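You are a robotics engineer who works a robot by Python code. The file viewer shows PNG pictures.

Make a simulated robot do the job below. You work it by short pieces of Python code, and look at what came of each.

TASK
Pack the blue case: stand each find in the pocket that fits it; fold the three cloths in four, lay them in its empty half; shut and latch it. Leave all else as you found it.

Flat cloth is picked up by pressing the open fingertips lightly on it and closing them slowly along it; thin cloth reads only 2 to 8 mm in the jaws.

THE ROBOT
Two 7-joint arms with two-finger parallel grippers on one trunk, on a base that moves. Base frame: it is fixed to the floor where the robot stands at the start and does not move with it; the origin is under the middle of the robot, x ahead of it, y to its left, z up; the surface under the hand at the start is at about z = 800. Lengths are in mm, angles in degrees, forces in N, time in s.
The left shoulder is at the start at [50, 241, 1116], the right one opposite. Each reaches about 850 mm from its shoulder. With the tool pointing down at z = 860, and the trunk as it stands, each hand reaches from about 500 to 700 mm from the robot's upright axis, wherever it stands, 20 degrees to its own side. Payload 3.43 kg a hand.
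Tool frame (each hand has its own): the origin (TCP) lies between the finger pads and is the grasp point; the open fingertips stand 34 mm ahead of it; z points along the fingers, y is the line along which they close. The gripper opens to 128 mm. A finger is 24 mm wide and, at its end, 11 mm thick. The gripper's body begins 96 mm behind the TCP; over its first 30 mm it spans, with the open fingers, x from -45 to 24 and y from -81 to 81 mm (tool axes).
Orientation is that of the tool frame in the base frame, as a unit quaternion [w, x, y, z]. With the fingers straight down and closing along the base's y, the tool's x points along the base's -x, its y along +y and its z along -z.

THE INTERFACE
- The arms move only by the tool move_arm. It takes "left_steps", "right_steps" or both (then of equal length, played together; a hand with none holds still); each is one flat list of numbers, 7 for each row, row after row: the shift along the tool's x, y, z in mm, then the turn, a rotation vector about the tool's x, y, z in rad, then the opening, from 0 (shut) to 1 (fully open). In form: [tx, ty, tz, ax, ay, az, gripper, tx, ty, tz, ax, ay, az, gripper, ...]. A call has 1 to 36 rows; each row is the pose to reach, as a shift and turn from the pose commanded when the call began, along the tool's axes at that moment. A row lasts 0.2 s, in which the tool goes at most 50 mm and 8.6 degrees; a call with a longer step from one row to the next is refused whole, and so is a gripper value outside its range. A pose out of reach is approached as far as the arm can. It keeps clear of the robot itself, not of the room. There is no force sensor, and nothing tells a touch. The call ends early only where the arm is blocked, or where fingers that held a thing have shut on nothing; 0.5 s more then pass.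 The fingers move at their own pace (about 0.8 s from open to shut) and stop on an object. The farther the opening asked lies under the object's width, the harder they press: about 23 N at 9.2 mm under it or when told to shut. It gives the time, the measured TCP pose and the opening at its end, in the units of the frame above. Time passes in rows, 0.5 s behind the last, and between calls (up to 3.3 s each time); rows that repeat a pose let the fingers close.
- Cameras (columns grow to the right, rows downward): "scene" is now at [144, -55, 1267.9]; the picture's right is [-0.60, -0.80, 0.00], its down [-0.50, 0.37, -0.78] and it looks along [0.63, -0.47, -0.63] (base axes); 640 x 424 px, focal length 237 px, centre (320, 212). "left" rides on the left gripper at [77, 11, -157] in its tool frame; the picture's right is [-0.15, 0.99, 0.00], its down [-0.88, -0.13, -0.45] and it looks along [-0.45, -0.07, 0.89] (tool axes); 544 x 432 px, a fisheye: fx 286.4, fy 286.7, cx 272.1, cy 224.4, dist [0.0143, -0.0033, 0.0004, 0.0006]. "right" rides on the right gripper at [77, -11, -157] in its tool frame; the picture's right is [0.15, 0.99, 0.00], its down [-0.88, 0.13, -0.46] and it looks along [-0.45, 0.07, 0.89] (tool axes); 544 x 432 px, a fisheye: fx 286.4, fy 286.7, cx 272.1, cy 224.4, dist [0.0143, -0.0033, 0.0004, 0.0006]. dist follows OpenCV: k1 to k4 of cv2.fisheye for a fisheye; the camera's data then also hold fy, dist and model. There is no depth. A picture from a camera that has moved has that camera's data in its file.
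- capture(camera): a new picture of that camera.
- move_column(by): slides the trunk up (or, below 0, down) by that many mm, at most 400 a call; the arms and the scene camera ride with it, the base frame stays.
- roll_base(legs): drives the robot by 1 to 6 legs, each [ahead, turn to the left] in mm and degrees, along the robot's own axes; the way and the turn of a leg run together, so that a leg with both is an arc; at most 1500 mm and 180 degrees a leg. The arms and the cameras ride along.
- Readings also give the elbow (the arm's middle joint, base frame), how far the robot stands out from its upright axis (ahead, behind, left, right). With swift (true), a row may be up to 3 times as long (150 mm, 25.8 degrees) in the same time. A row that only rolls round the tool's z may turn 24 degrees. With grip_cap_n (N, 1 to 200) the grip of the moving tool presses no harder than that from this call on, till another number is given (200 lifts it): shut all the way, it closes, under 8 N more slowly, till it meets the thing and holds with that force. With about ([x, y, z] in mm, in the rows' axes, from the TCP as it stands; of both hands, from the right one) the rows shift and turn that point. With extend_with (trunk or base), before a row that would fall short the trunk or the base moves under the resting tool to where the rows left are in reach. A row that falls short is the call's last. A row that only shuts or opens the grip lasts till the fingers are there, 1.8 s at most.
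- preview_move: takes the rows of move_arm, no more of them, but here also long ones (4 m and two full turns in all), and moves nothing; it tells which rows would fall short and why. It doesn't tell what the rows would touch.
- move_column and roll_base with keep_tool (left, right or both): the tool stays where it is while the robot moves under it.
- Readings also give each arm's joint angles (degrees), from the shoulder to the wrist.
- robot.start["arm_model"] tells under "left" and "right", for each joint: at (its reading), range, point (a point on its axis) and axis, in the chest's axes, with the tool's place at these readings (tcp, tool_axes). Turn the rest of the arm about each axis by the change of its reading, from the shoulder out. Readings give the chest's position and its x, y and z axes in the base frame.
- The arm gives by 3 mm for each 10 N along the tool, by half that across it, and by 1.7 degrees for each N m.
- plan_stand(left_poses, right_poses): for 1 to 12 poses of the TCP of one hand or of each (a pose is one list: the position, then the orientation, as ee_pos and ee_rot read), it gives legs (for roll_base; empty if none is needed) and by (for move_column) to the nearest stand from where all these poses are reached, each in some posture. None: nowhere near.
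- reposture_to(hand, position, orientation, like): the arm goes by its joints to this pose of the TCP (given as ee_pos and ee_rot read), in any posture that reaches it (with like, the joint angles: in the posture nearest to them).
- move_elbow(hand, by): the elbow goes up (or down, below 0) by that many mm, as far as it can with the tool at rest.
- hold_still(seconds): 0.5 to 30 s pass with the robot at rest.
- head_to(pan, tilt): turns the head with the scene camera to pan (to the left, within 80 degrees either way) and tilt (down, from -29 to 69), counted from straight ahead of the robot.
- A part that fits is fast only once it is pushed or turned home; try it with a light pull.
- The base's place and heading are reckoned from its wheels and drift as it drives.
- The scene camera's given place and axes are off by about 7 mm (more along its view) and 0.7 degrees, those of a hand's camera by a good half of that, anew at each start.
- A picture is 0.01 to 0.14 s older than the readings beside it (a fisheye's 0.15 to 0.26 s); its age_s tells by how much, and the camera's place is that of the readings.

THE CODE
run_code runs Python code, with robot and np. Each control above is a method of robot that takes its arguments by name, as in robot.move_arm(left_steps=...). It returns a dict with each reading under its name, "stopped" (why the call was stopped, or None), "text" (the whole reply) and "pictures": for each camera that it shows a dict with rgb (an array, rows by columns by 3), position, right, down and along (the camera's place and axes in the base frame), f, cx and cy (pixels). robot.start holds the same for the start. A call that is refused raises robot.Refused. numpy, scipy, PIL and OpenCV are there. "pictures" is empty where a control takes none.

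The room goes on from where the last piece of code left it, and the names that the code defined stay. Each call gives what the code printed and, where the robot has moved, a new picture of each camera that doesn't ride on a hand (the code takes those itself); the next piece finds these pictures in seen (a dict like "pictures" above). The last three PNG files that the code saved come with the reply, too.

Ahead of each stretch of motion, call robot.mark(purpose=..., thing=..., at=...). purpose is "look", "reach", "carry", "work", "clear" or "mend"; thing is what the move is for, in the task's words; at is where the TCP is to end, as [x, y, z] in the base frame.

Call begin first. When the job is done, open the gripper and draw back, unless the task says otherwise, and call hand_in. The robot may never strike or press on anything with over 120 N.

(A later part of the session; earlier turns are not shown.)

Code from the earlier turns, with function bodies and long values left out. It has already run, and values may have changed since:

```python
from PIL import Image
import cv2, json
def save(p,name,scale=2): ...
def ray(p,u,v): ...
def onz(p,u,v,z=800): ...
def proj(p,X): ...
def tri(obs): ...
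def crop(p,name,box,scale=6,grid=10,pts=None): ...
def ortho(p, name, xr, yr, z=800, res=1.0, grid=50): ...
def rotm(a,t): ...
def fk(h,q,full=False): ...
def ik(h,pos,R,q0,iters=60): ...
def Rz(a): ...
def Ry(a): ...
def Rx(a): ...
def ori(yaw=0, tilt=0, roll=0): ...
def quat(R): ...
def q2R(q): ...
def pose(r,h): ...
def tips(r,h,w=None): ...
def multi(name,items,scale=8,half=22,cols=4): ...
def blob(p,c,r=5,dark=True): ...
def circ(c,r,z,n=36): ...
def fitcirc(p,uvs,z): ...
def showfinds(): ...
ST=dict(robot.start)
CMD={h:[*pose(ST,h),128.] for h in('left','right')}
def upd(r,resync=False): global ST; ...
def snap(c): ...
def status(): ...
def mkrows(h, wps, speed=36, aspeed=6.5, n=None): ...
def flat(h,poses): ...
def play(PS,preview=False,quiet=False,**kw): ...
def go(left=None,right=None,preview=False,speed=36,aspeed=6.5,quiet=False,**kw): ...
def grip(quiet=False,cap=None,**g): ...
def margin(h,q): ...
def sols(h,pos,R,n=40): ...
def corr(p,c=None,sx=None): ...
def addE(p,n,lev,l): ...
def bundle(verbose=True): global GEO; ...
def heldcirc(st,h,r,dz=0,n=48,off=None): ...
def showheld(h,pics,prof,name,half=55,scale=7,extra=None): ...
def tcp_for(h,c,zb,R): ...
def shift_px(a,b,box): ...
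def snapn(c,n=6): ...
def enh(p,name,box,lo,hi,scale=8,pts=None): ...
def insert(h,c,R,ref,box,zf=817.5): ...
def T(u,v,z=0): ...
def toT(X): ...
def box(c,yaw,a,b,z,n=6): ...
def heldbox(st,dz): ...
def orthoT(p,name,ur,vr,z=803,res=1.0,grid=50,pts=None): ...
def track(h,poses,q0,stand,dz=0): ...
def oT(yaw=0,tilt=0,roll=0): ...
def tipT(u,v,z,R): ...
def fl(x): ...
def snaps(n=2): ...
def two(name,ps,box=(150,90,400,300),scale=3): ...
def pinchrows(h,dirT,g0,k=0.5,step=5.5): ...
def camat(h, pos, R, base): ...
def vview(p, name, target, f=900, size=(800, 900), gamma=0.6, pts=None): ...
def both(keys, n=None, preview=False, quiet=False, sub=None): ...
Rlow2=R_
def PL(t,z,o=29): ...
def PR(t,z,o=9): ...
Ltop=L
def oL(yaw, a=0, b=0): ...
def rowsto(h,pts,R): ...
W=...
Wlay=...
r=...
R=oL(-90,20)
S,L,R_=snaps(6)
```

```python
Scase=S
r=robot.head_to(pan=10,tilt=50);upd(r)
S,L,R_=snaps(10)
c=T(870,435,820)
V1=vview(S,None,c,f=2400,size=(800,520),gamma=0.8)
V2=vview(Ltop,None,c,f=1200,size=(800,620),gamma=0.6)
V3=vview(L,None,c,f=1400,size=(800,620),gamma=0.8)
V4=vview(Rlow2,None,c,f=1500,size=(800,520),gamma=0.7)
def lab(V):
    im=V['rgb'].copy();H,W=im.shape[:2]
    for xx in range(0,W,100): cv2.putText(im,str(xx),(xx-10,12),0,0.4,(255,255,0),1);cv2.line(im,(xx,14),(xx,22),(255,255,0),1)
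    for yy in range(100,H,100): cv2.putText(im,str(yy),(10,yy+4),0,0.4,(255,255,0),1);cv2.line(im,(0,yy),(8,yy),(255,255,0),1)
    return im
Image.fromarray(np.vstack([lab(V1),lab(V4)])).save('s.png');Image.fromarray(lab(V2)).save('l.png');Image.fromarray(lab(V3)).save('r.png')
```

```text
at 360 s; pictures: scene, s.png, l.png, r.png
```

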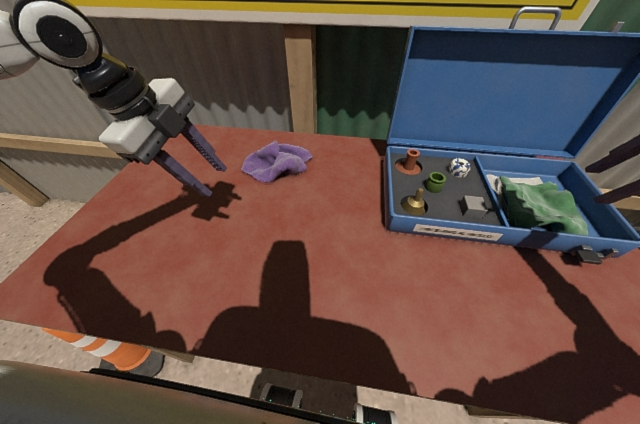

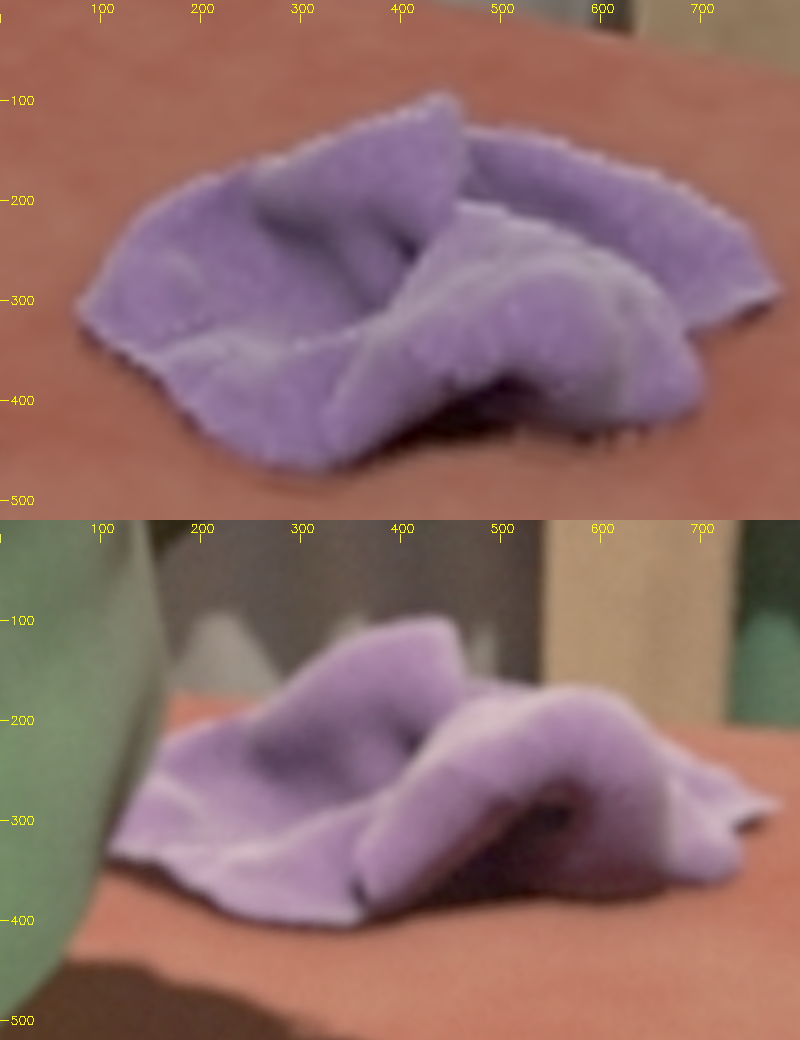

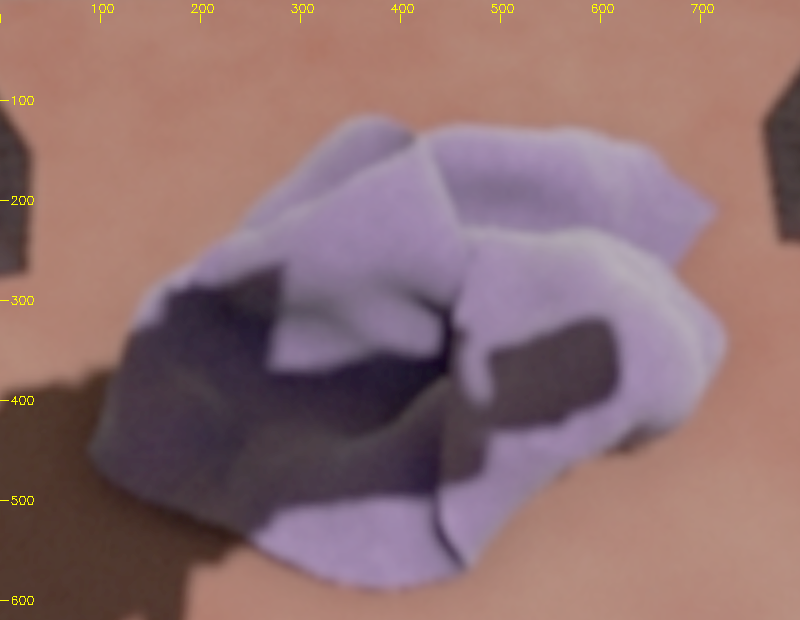

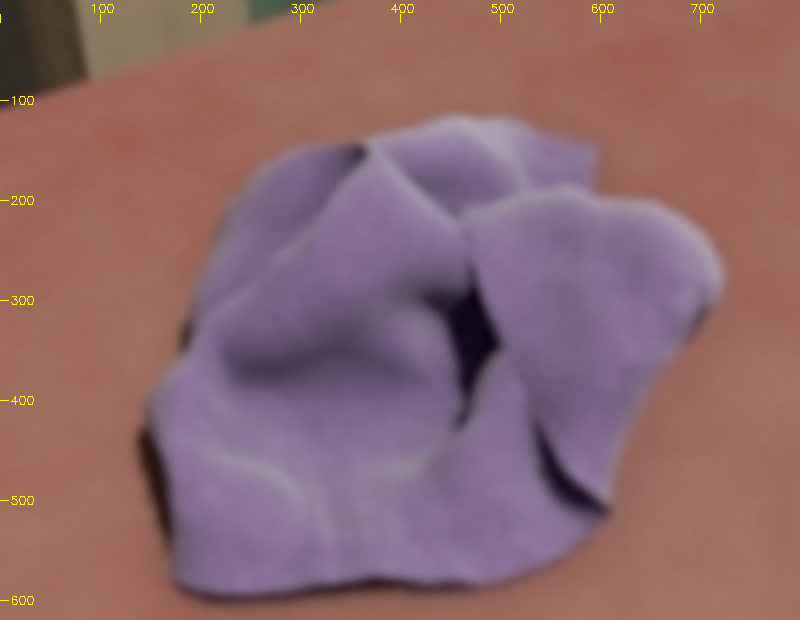

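```python
for nm,obs in [('corner',[(V1,75,310),(V2,88,452),(V3,172,587),(V4,108,335)]),('e1',[(V1,150,205),(V2,150,300),(V3,150,400)]),('e2',[(V1,160,365),(V2,240,535),(V3,380,575)]),('near',[(V1,335,462),(V2,470,568),(V3,608,510)]),('far right',[(V1,780,290),(V2,718,212),(V3,597,147)]),('top',[(V1,445,95),(V2,420,140),(V3,372,145)])]:
    X,e=tri(obs);print(nm,toT(X).round(0),e)
orthoT(L,'l.png',(770,930),(420,580),806,0.2,grid=20)
```

```text
corner [838. 528. 797.] [5.1, 3.1, 3.7, 9.9]
e1 [870. 514. 825.] [7.3, 5.8, 2.3]
e2 [801. 484. 812.] [2.2, 1.5, 2.6]
near [788. 422. 808.] [0.3, 1.5, 1.6]
far right [914. 325. 807.] [0.9, 1.2, 2.0]
top [893. 429. 866.] [1.2, 1.9, 2.4]
at 360 s; pictures: l.png
```

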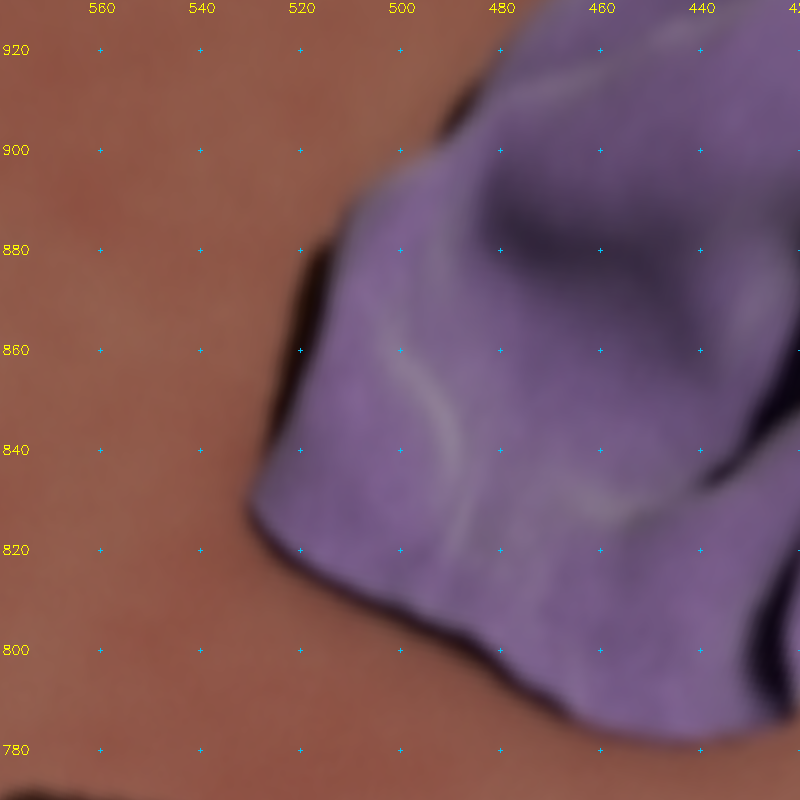

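```python
Rp=oT(0,31)
def edgeT(u,v,z,R,dx=12):
    # TCP so that the fingertips' lower (near) edge is at (u,v,z)
    return T(u,v,z)-34*R[:,2]-dx*R[:,0]
Wl=[(tipT(760,410,950,oT(-45,18,14)),oT(-45,18,14),46),(edgeT(893,350,880,Rp),Rp,40)]
Wr=[(tipT(610,-150,985,oL(-40,10)),oL(-40,10),56),(tipT(560,20,975,oT(35,25)),oT(35,25),64),(tipT(560,110,950,oT(80,60)),oT(80,60),70)]
r=go(left=Wl+[(edgeT(915,350,799.5,Rp),Rp,38)],right=Wr,preview=True)
if 'every row' in r['text']:
    robot.mark(purpose='reach',thing='purple cloth',at=fl(edgeT(915,350,799.5,Rp)))
    go(left=Wl,right=Wr)
    S,L,R_=snaps(8)
    orthoT(L,'l.png',(820,1000),(280,440),806,0.2,grid=20)
    save(L,'r.png',2)
```

```text
29 rows; every row is in reach
left [932.1 199.2 914.6] err [ 0.71  0.2  -0.72] ang 0.2 w 39.0 q [103.2, 18.2, -117.3, 58.9, 91.0, -54.0, 46.0] elb [596.0, 419.0, 1175.0]
right [561.  -12.1 967.2] err [ 0.35 -0.41  0.2 ] ang 0.1 w 69.6 q [93.1, 72.8, -99.6, 124.0, 133.2, -37.1, -55.9] elb [252.0, -382.0, 1118.0]
t 366.3 base [194.9, 172.6, -11.0] chest [196.3, 170.4, 1115.2] stopped None
at 366 s; pictures: scene, l.png, r.png
```

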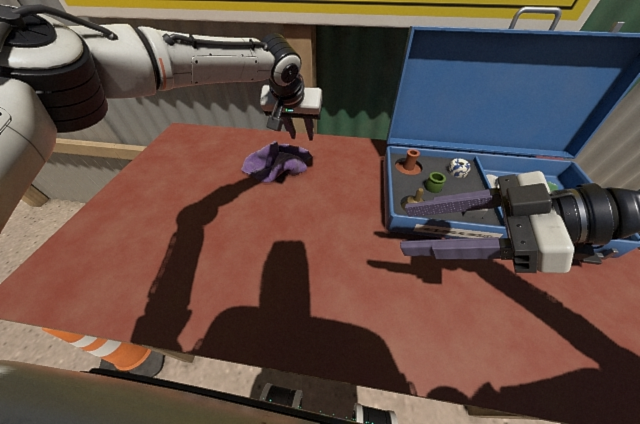

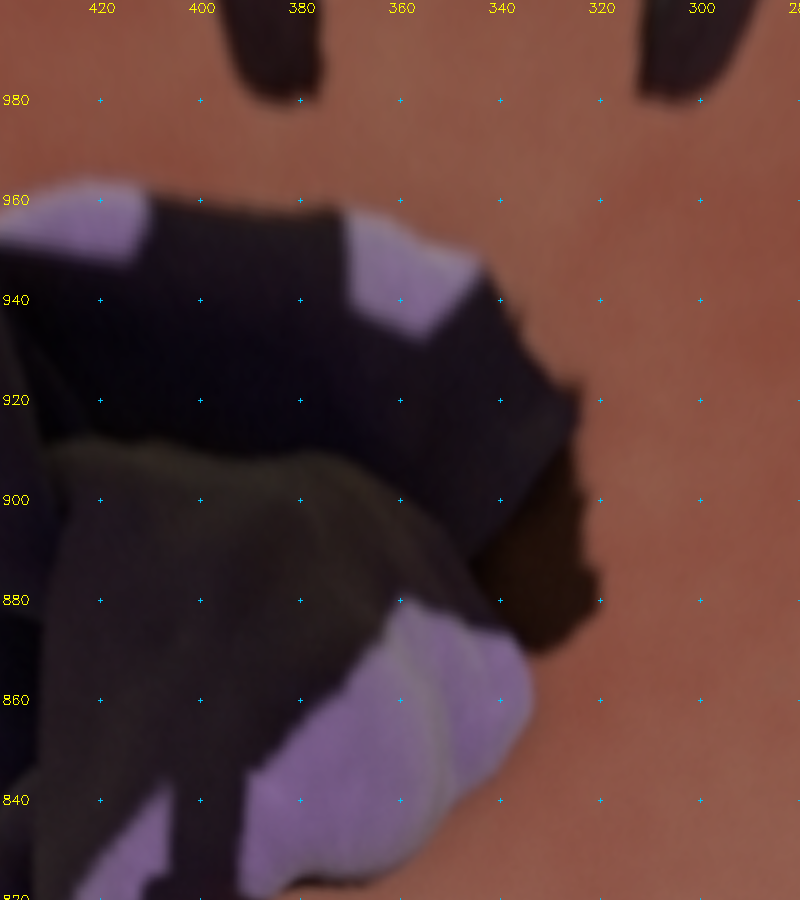

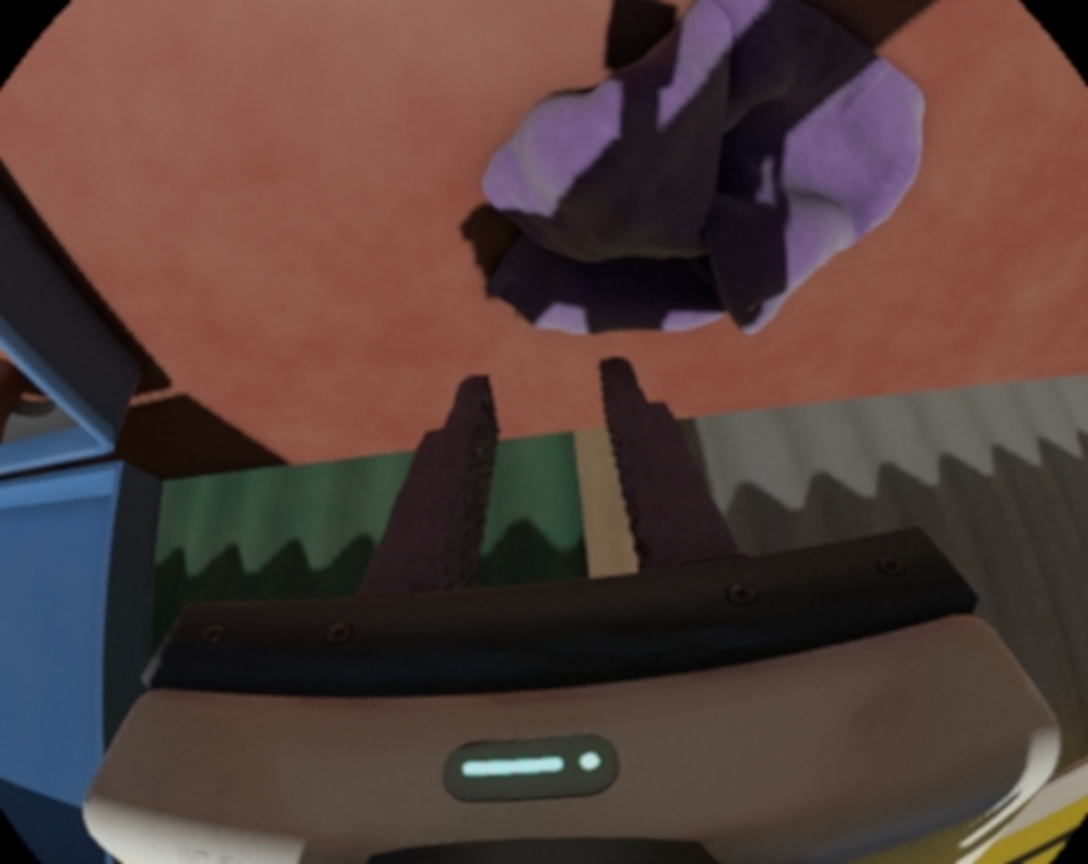

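```python
pp=edgeT(916,350,799.8,Rp)
go(left=[(edgeT(914,350,845,Rp),Rp,38,24),(edgeT(916,350,815,Rp),Rp,38,18),(pp,Rp,38,10)])
ez=(pose(ST,'left')[0]-CMD['left'][0])[2];print(ez)
if ez<1.2:
    pp=pp-[0,0,2.0];play({'left':[(pp,Rp,38)]})
robot.mark(purpose='work',thing='purple cloth',at=fl(pp+T(0,17,0)))
play({'left':pinchrows('left',(0,1,0),38)})
if ST['stopped']:
    p,R,_=CMD['left'];play({'left':[(p+[0,0,-1.2],R,0)]*2})
S,L,R_=snaps(4)
two('l.png',[L],(150,60,420,300),3.4)
```

```text
left [955.  194.9 837.3] err [ 0.92 -0.31  2.18] ang 0.2 w 38.0 q [92.7, 12.4, -118.2, 45.5, 90.8, -47.2, 41.6] elb [602.0, 387.0, 1121.0]
right [560.7 -12.  967.2] err [ 0.05 -0.31  0.2 ] ang 0.1 w 69.6 q [92.9, 72.8, -99.7, 124.0, 133.1, -37.0, -55.9] elb [252.0, -382.0, 1119.0]
t 368.3 base [194.9, 172.5, -11.0] chest [196.0, 170.2, 1116.5] stopped None
2.1758548772075983
left [957.5 211.3 837.4] err [ 0.62 -0.68  2.28] ang 0.2 w 2.2 q [92.8, 14.7, -117.7, 46.9, 90.5, -46.9, 40.7] elb [602.0, 400.0, 1122.0]
right [560.7 -12.1 967.3] err [ 0.05 -0.41  0.3 ] ang 0.2 w 69.6 q [93.0, 72.8, -99.7, 124.0, 133.1, -37.0, -55.9] elb [252.0, -382.0, 1119.0]
t 370.4 base [194.9, 172.5, -11.0] chest [196.0, 170.2, 1116.4] stopped None
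at 370 s; pictures: scene, l.png
```

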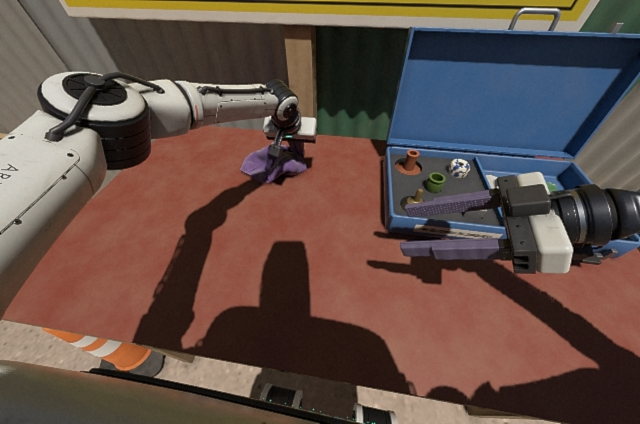

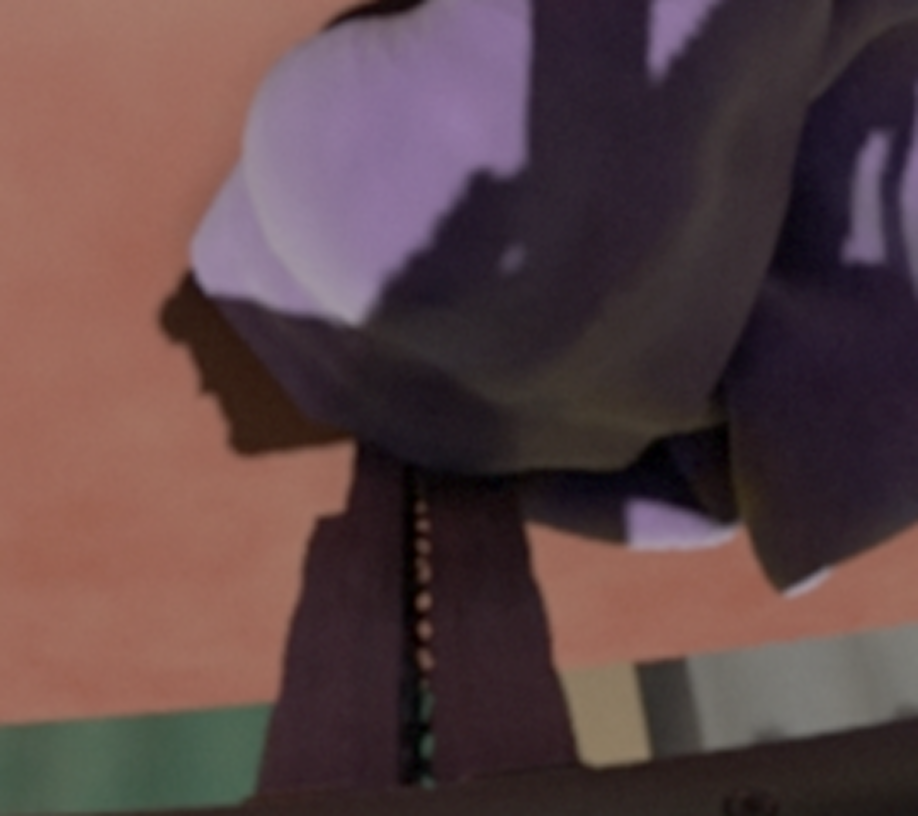

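```python
p,R,_=CMD['left'];t0=toT(p+34*R[:,2]);print(t0)
Rh=oL(-90,6,-28)
W=[(tipT(t0[0],t0[1]-6,850,Rp),Rp,0,20),(tipT(880,355,960,oL(-15,32,-4)),oL(-15,32,-4),0,30),(tipT(740,385,1130,oL(-55,25,-16)),oL(-55,25,-16),0,32),(tipT(610,410,1235,Rh),Rh,0,28)]
r=go(left=W,preview=True)
if 'every row' in r['text']:
    robot.mark(purpose='work',thing='purple cloth',at=fl(W[-1][0]))
    go(left=W)
```

```text
[926.29 367.   805.98]
19 rows; every row is in reach
left [ 669.6  320.  1264.9] err [0.76 0.04 0.04] ang 0.3 w 2.0 q [135.1, 46.8, -90.6, 71.3, 133.2, -107.4, -47.6] elb [490.0, 575.0, 1275.0]
right [561.  -12.  967.2] err [ 0.35 -0.31  0.2 ] ang 0.1 w 69.6 q [93.2, 72.8, -99.6, 124.1, 133.1, -37.1, -55.7] elb [252.0, -382.0, 1118.0]
t 374.8 base [194.9, 172.5, -11.0] chest [196.4, 170.2, 1114.9] stopped None
at 375 s; pictures: scene
```

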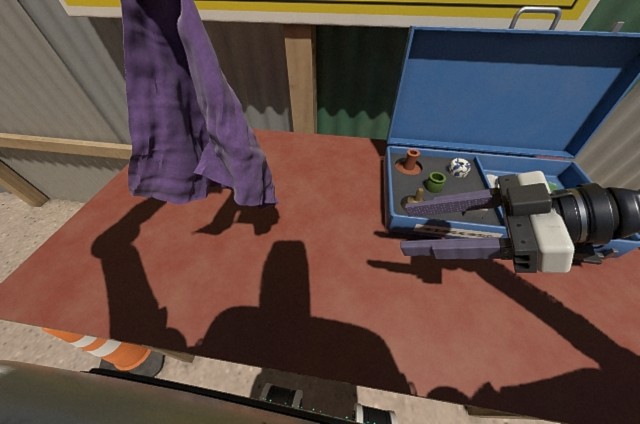

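```python
S,L,R_=snaps(5)
VR=vview(R_,'r.png',T(610,410,950),f=900,size=(700,800))
VS=vview(S,'s.png',T(610,410,990),f=850,size=(700,900))
save(L,'l.png',2)
```

```text
at 377 s; pictures: r.png, s.png, l.png
```

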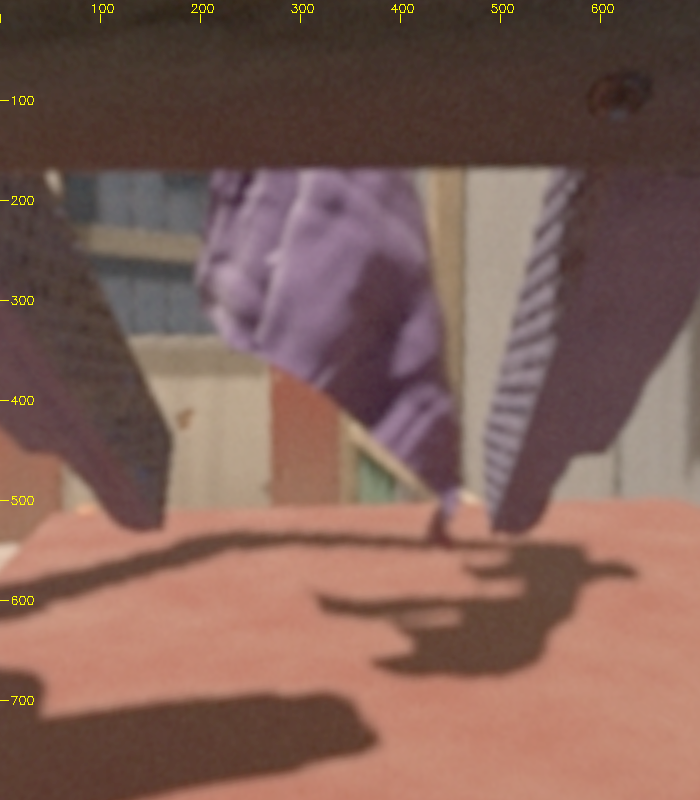

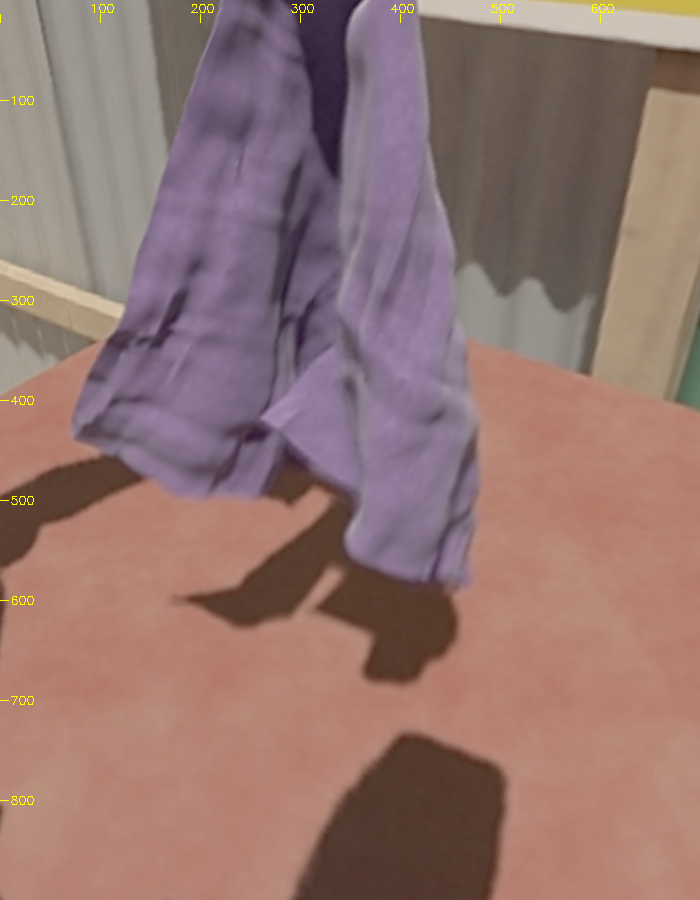

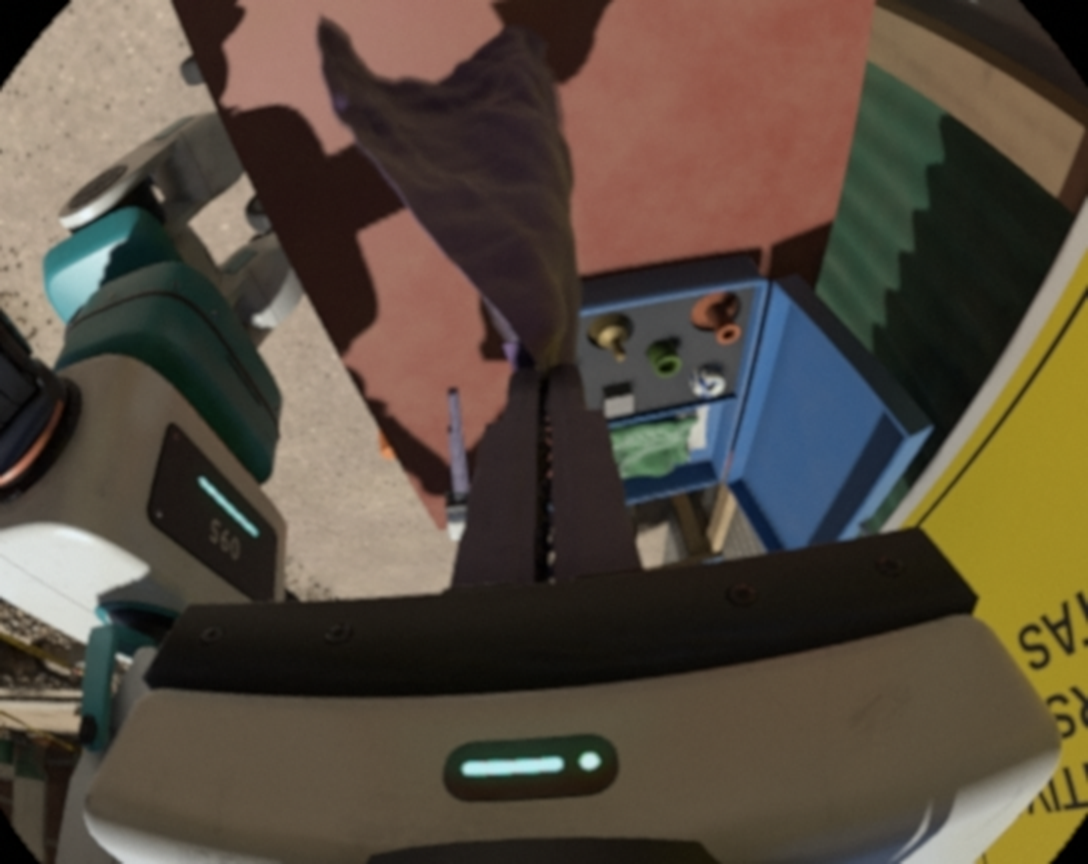

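```python
Lc=corr(L);P0=np.array([610,410,1235.])
for nm,obs in [('leftcorner',[(VS,75,437),(Lc,161,9)]),('lowest',[(VS,470,585),(VR,435,548)]),('lowest2',[(VS,470,585),(VR,455,495)]),('front fold',[(VS,348,540),(VR,225,342)]),('inner',[(VS,262,418),(VR,197,275)]),('left vs R',[(VS,75,437),(VR,197,275)])]:
    X,e=tri(obs);print(nm,toT(X).round(0),e,'dist',np.linalg.norm(toT(X)-P0).round(0))
orthoT(S,'l.png',(560,860),(300,620),802,0.4,grid=20)
VS3=vview(S,'s.png',T(600,400,980),f=1700,size=(900,800),gamma=0.8)
VR3=vview(R_,'r.png',T(600,400,950),f=1800,size=(800,700),gamma=0.8)
```

```text
leftcorner [ 529.  523. 1002.] [1.9, 1.9] dist 271.0
lowest [649. 352. 882.] [5.6, 5.6] dist 360.0
lowest2 [649. 347. 901.] [7.1, 7.1] dist 342.0
front fold [546. 371. 987.] [7.0, 7.0] dist 259.0
inner [ 538.  417. 1031.] [16.7, 16.7] dist 216.0
left vs R [ 519.  504. 1022.] [6.4, 6.4] dist 250.0
at 377 s; pictures: l.png, s.png, r.png
```

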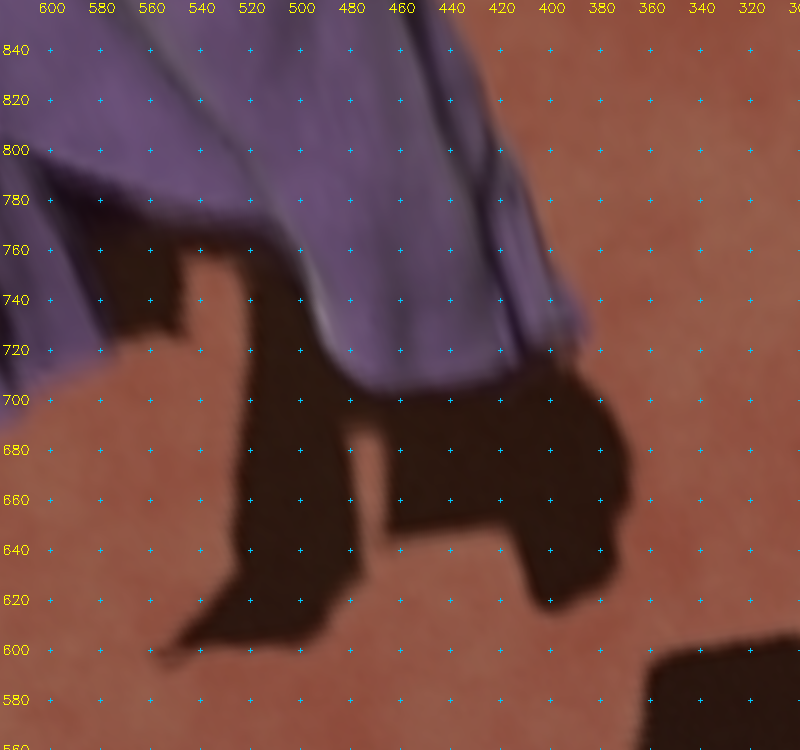

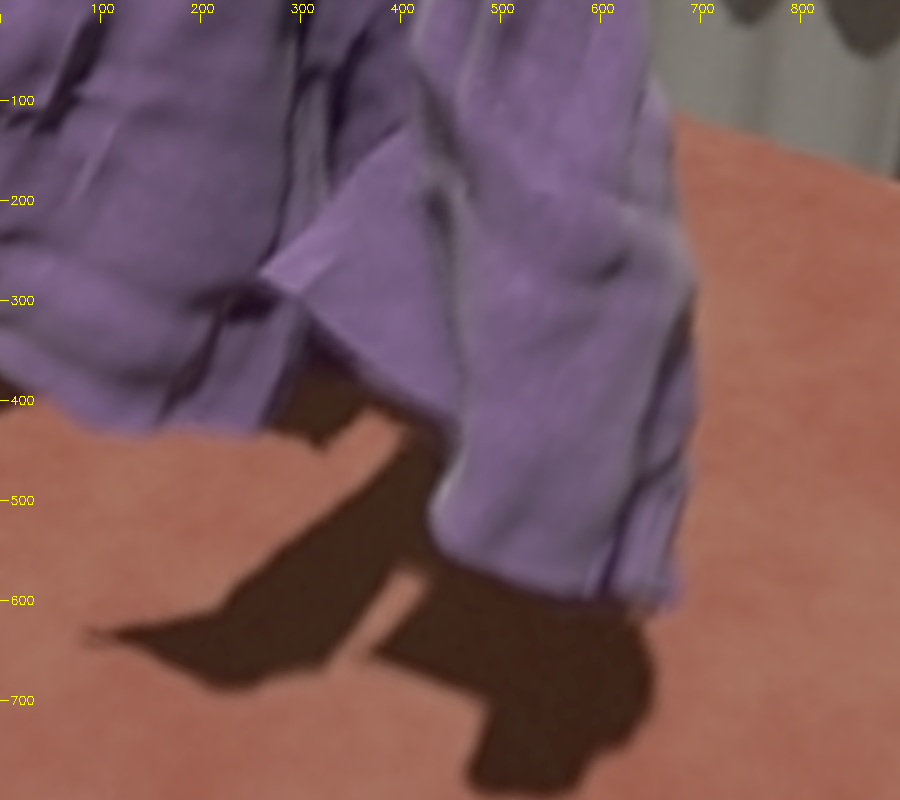

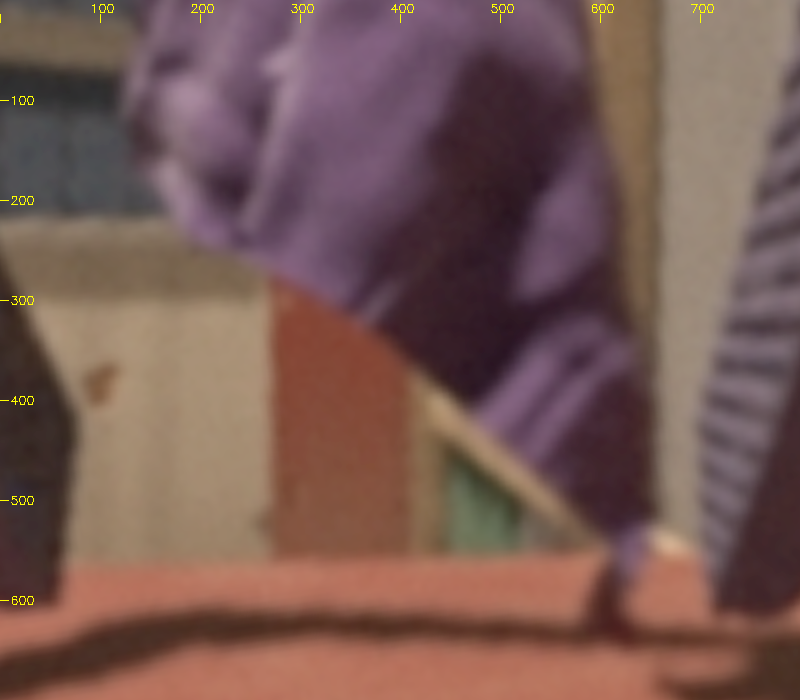

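```python
Rh2=oL(50,8,-22)
W=[(tipT(615,415,1222,oL(-20,8,-25)),oL(-20,8,-25),0),(tipT(620,420,1205,Rh2),Rh2,0)]
Rr=oT(62,66);Wr=[(tipT(545,135,975,Rr),Rr,60)]
r=go(left=W,right=Wr,preview=True)
if 'every row' in r['text']:
    go(left=W,right=Wr)
```

```text
22 rows; every row is in reach
left [ 679.1  325.5 1236. ] err [ 0.51  0.3  -0.22] ang 0.1 w 2.2 q [148.8, 45.8, -115.9, 77.0, 139.4, -98.1, 84.8] elb [456.0, 579.0, 1307.0]
right [541.8  18.1 988.8] err [ 0.9  -0.46 -0.03] ang 0.3 w 60.4 q [99.8, 77.8, -108.6, 143.7, 77.7, -17.2, 6.7] elb [224.0, -386.0, 1124.0]
t 384.2 base [194.9, 172.5, -11.0] chest [196.3, 170.3, 1115.8] stopped None
at 384 s; pictures: scene
```

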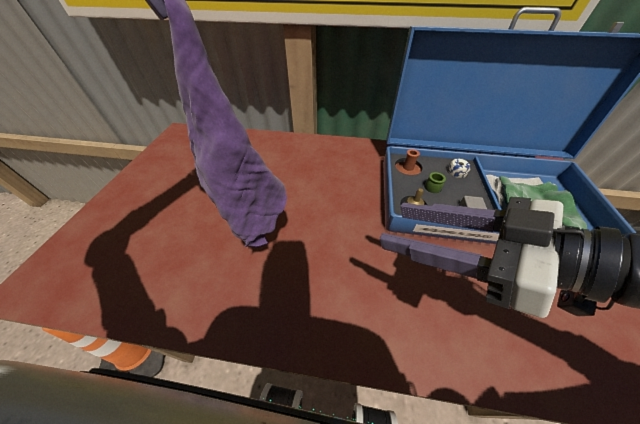

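```python
S,L,R_=snaps(5)
VR=vview(R_,'r.png',T(620,330,960),f=900,size=(700,800))
VS=vview(S,'s.png',T(620,380,990),f=1000,size=(800,900))
save(L,'l.png',2)
```

```text
at 386 s; pictures: r.png, s.png, l.png
```

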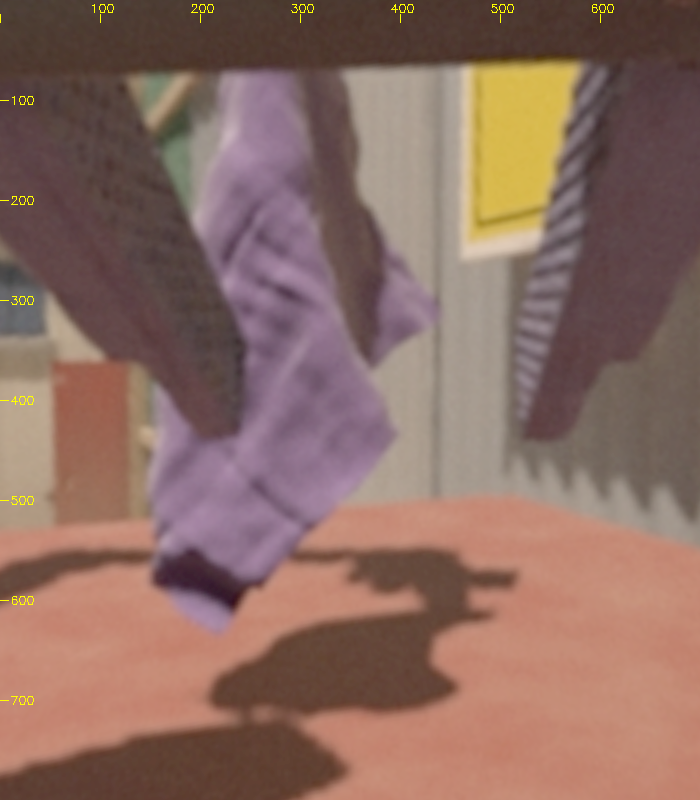

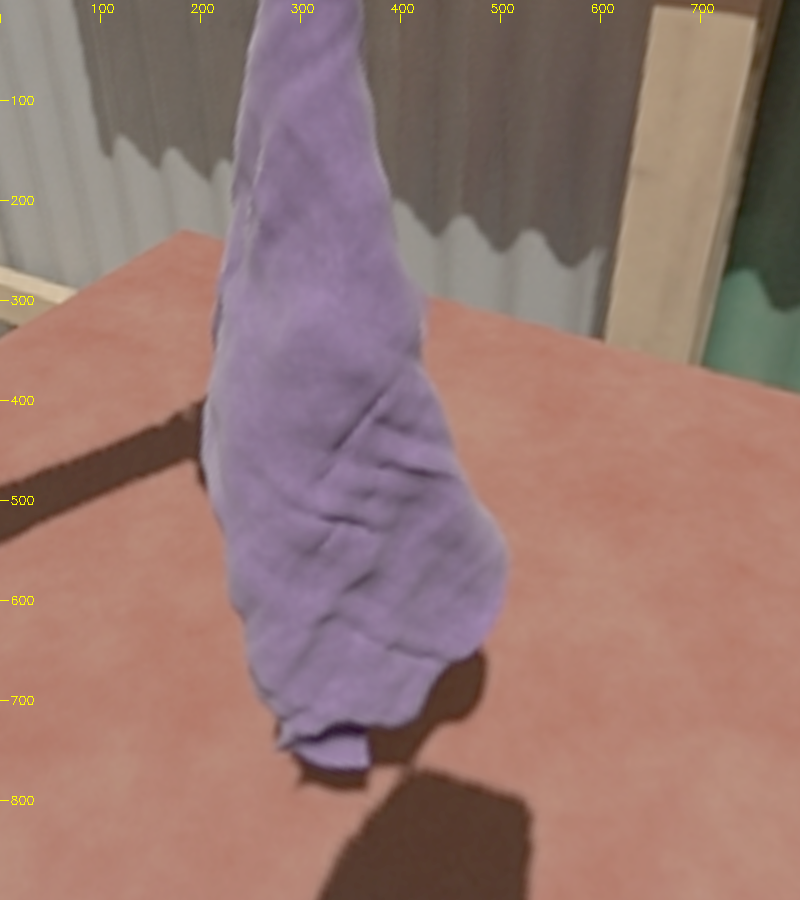

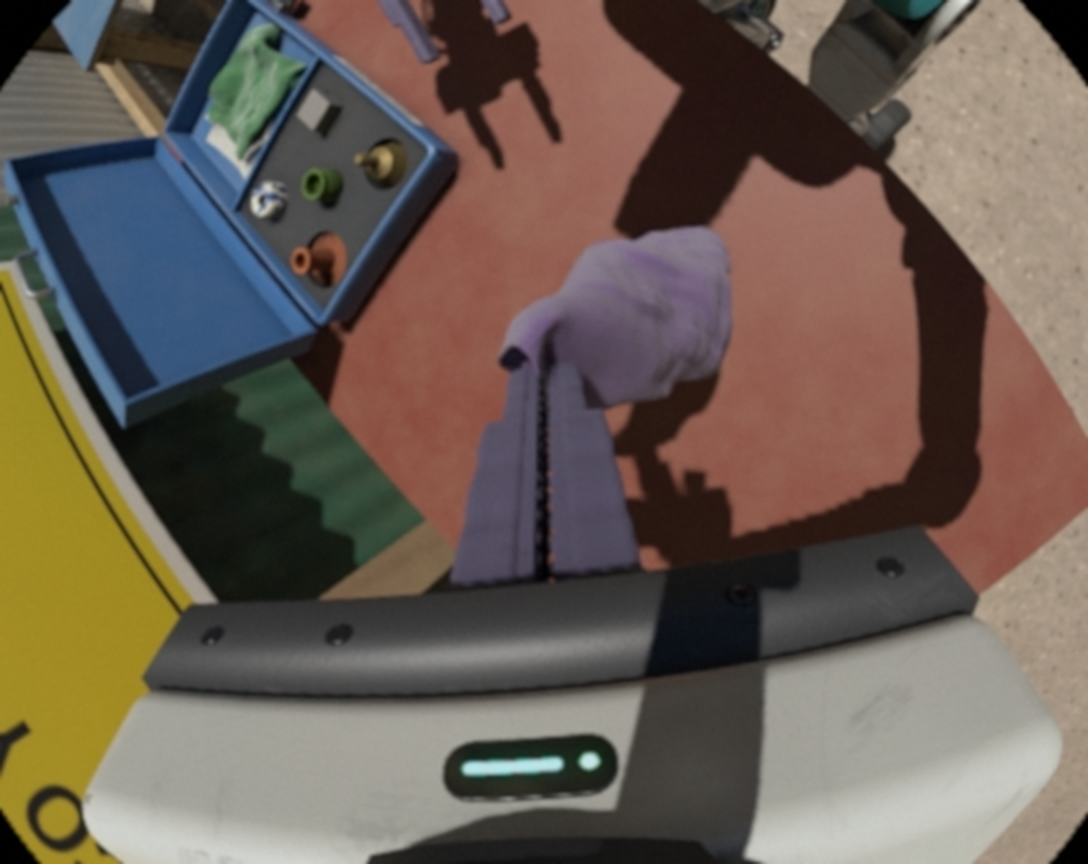

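```python
Lc=corr(L);P0=np.array([620,420,1205.])
sun=T(44,21,-116);sun/=np.linalg.norm(sun)
def trish(V,px,Vs,spx):
    s=onz(Vs,*spx,801.3);o=np.array(V['position']);d=ray(V,*px)
    A=np.stack([d,sun],1);t=np.linalg.lstsq(A,s-o,rcond=None)[0];X=o+d*t[0]
    return X,np.linalg.norm(X-(s-sun*t[1]))
X,e=trish(VR,(397,435),VR,(457,688));print('corner by shadow',toT(X).round(0),e,np.linalg.norm(toT(X)-P0),proj(VS,X),proj(Lc,X)*2)
X2,e=trish(VR,(440,312),VR,(495,614));print('other',toT(X2).round(0),e,np.linalg.norm(toT(X2)-P0),proj(VS,X2),proj(Lc,X2)*2)
for a,b in [((505,550),(397,435)),((480,648),(330,505)),((415,722),(265,582)),((420,350),(320,240)),((368,768),(222,632))]:
    X,e=tri([(VS,*a),(VR,*b)]);print(a,b,toT(X).round(0),e,np.linalg.norm(toT(X)-P0).round(0))
orthoT(R_,'l.png',(560,860),(280,620),802,0.4,grid=20)
VR3=vview(R_,'r.png',T(640,370,960),f=1900,size=(800,800),gamma=0.8)
```

```text
corner by shadow [648. 339. 942.] 4.456495741991967 276.6384632123307 [504.86 524.35] [574.3  280.53]
other [ 720.  431. 1005.] 11.550819013069225 224.15855497337324 [407.88 295.75] [570.24 437.78]
(505, 550) (397, 435) [641. 332. 940.] [4.8, 4.8] 280.0
(480, 648) (330, 505) [605. 327. 910.] [4.7, 4.7] 309.0
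(415, 722) (265, 582) [580. 347. 873.] [4.9, 4.9] 343.0
(420, 350) (320, 240) [ 624.  374. 1039.] [2.4, 2.4] 172.0
(368, 768) (222, 632) [563. 363. 846.] [5.1, 5.1] 368.0
at 386 s; pictures: l.png, r.png
```

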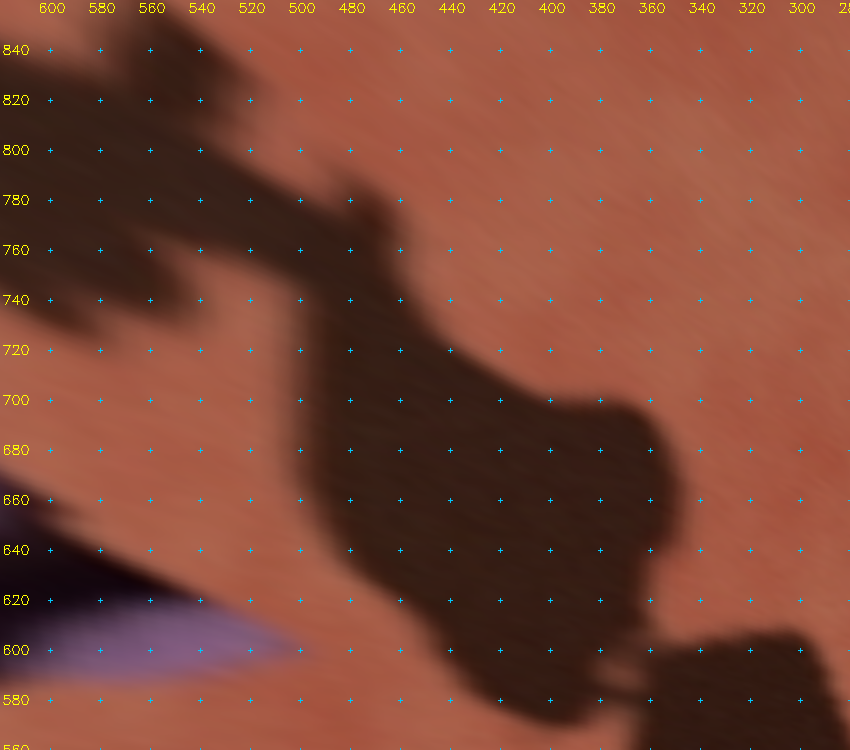

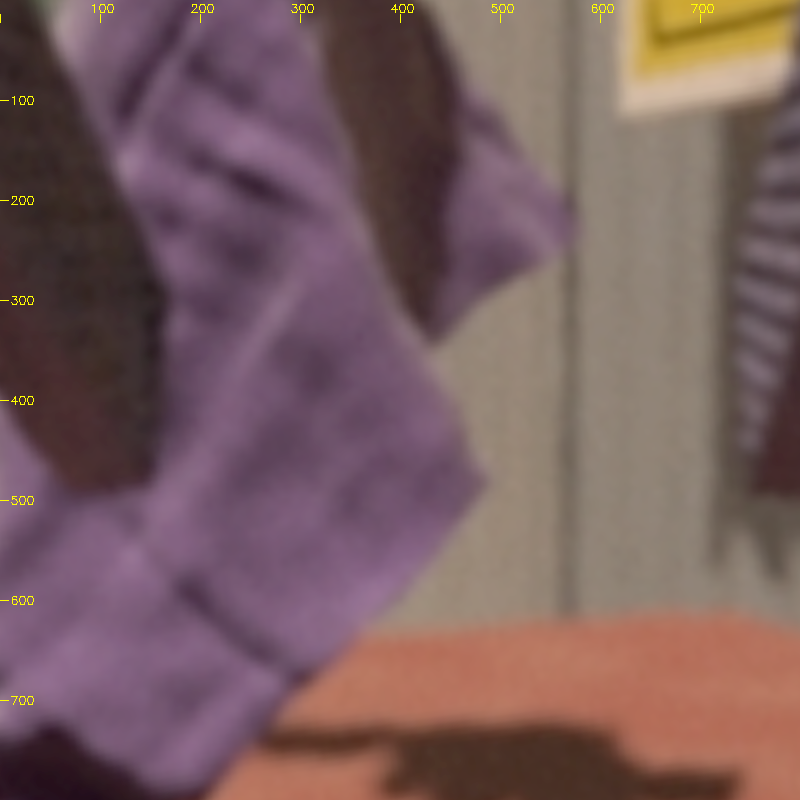

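```python
Rh3=oT(35,30,6)
W=[(tipT(620,420,1215,Rh3),Rh3,0)]
r=go(left=W,preview=True,aspeed=5)
if 'every row' in r['text']:
    go(left=W,aspeed=5)
```

```text
10 rows; every row is in reach
left [ 667.5  301.4 1244.6] err [ 0.41 -0.02  0.32] ang 0.2 w 2.2 q [157.8, 24.4, -119.9, 88.2, 117.2, -103.6, 83.6] elb [430.0, 485.0, 1380.0]
right [541.7  18.  988.8] err [ 0.8  -0.56 -0.03] ang 0.4 w 60.4 q [99.7, 77.8, -108.6, 143.7, 77.7, -17.2, 6.8] elb [224.0, -386.0, 1124.0]
t 388.4 base [194.9, 172.6, -11.0] chest [196.2, 170.1, 1116.0] stopped None
at 388 s; pictures: scene
```

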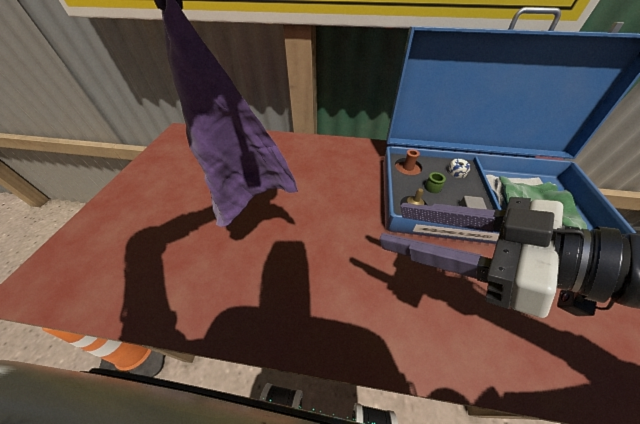

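```python
S,L,R_=snaps(5)
VR=vview(R_,'r.png',T(620,330,960),f=900,size=(700,800))
VS=vview(S,'s.png',T(620,380,990),f=1000,size=(800,900))
save(L,'l.png',2)
```

```text
at 390 s; pictures: r.png, s.png, l.png
```

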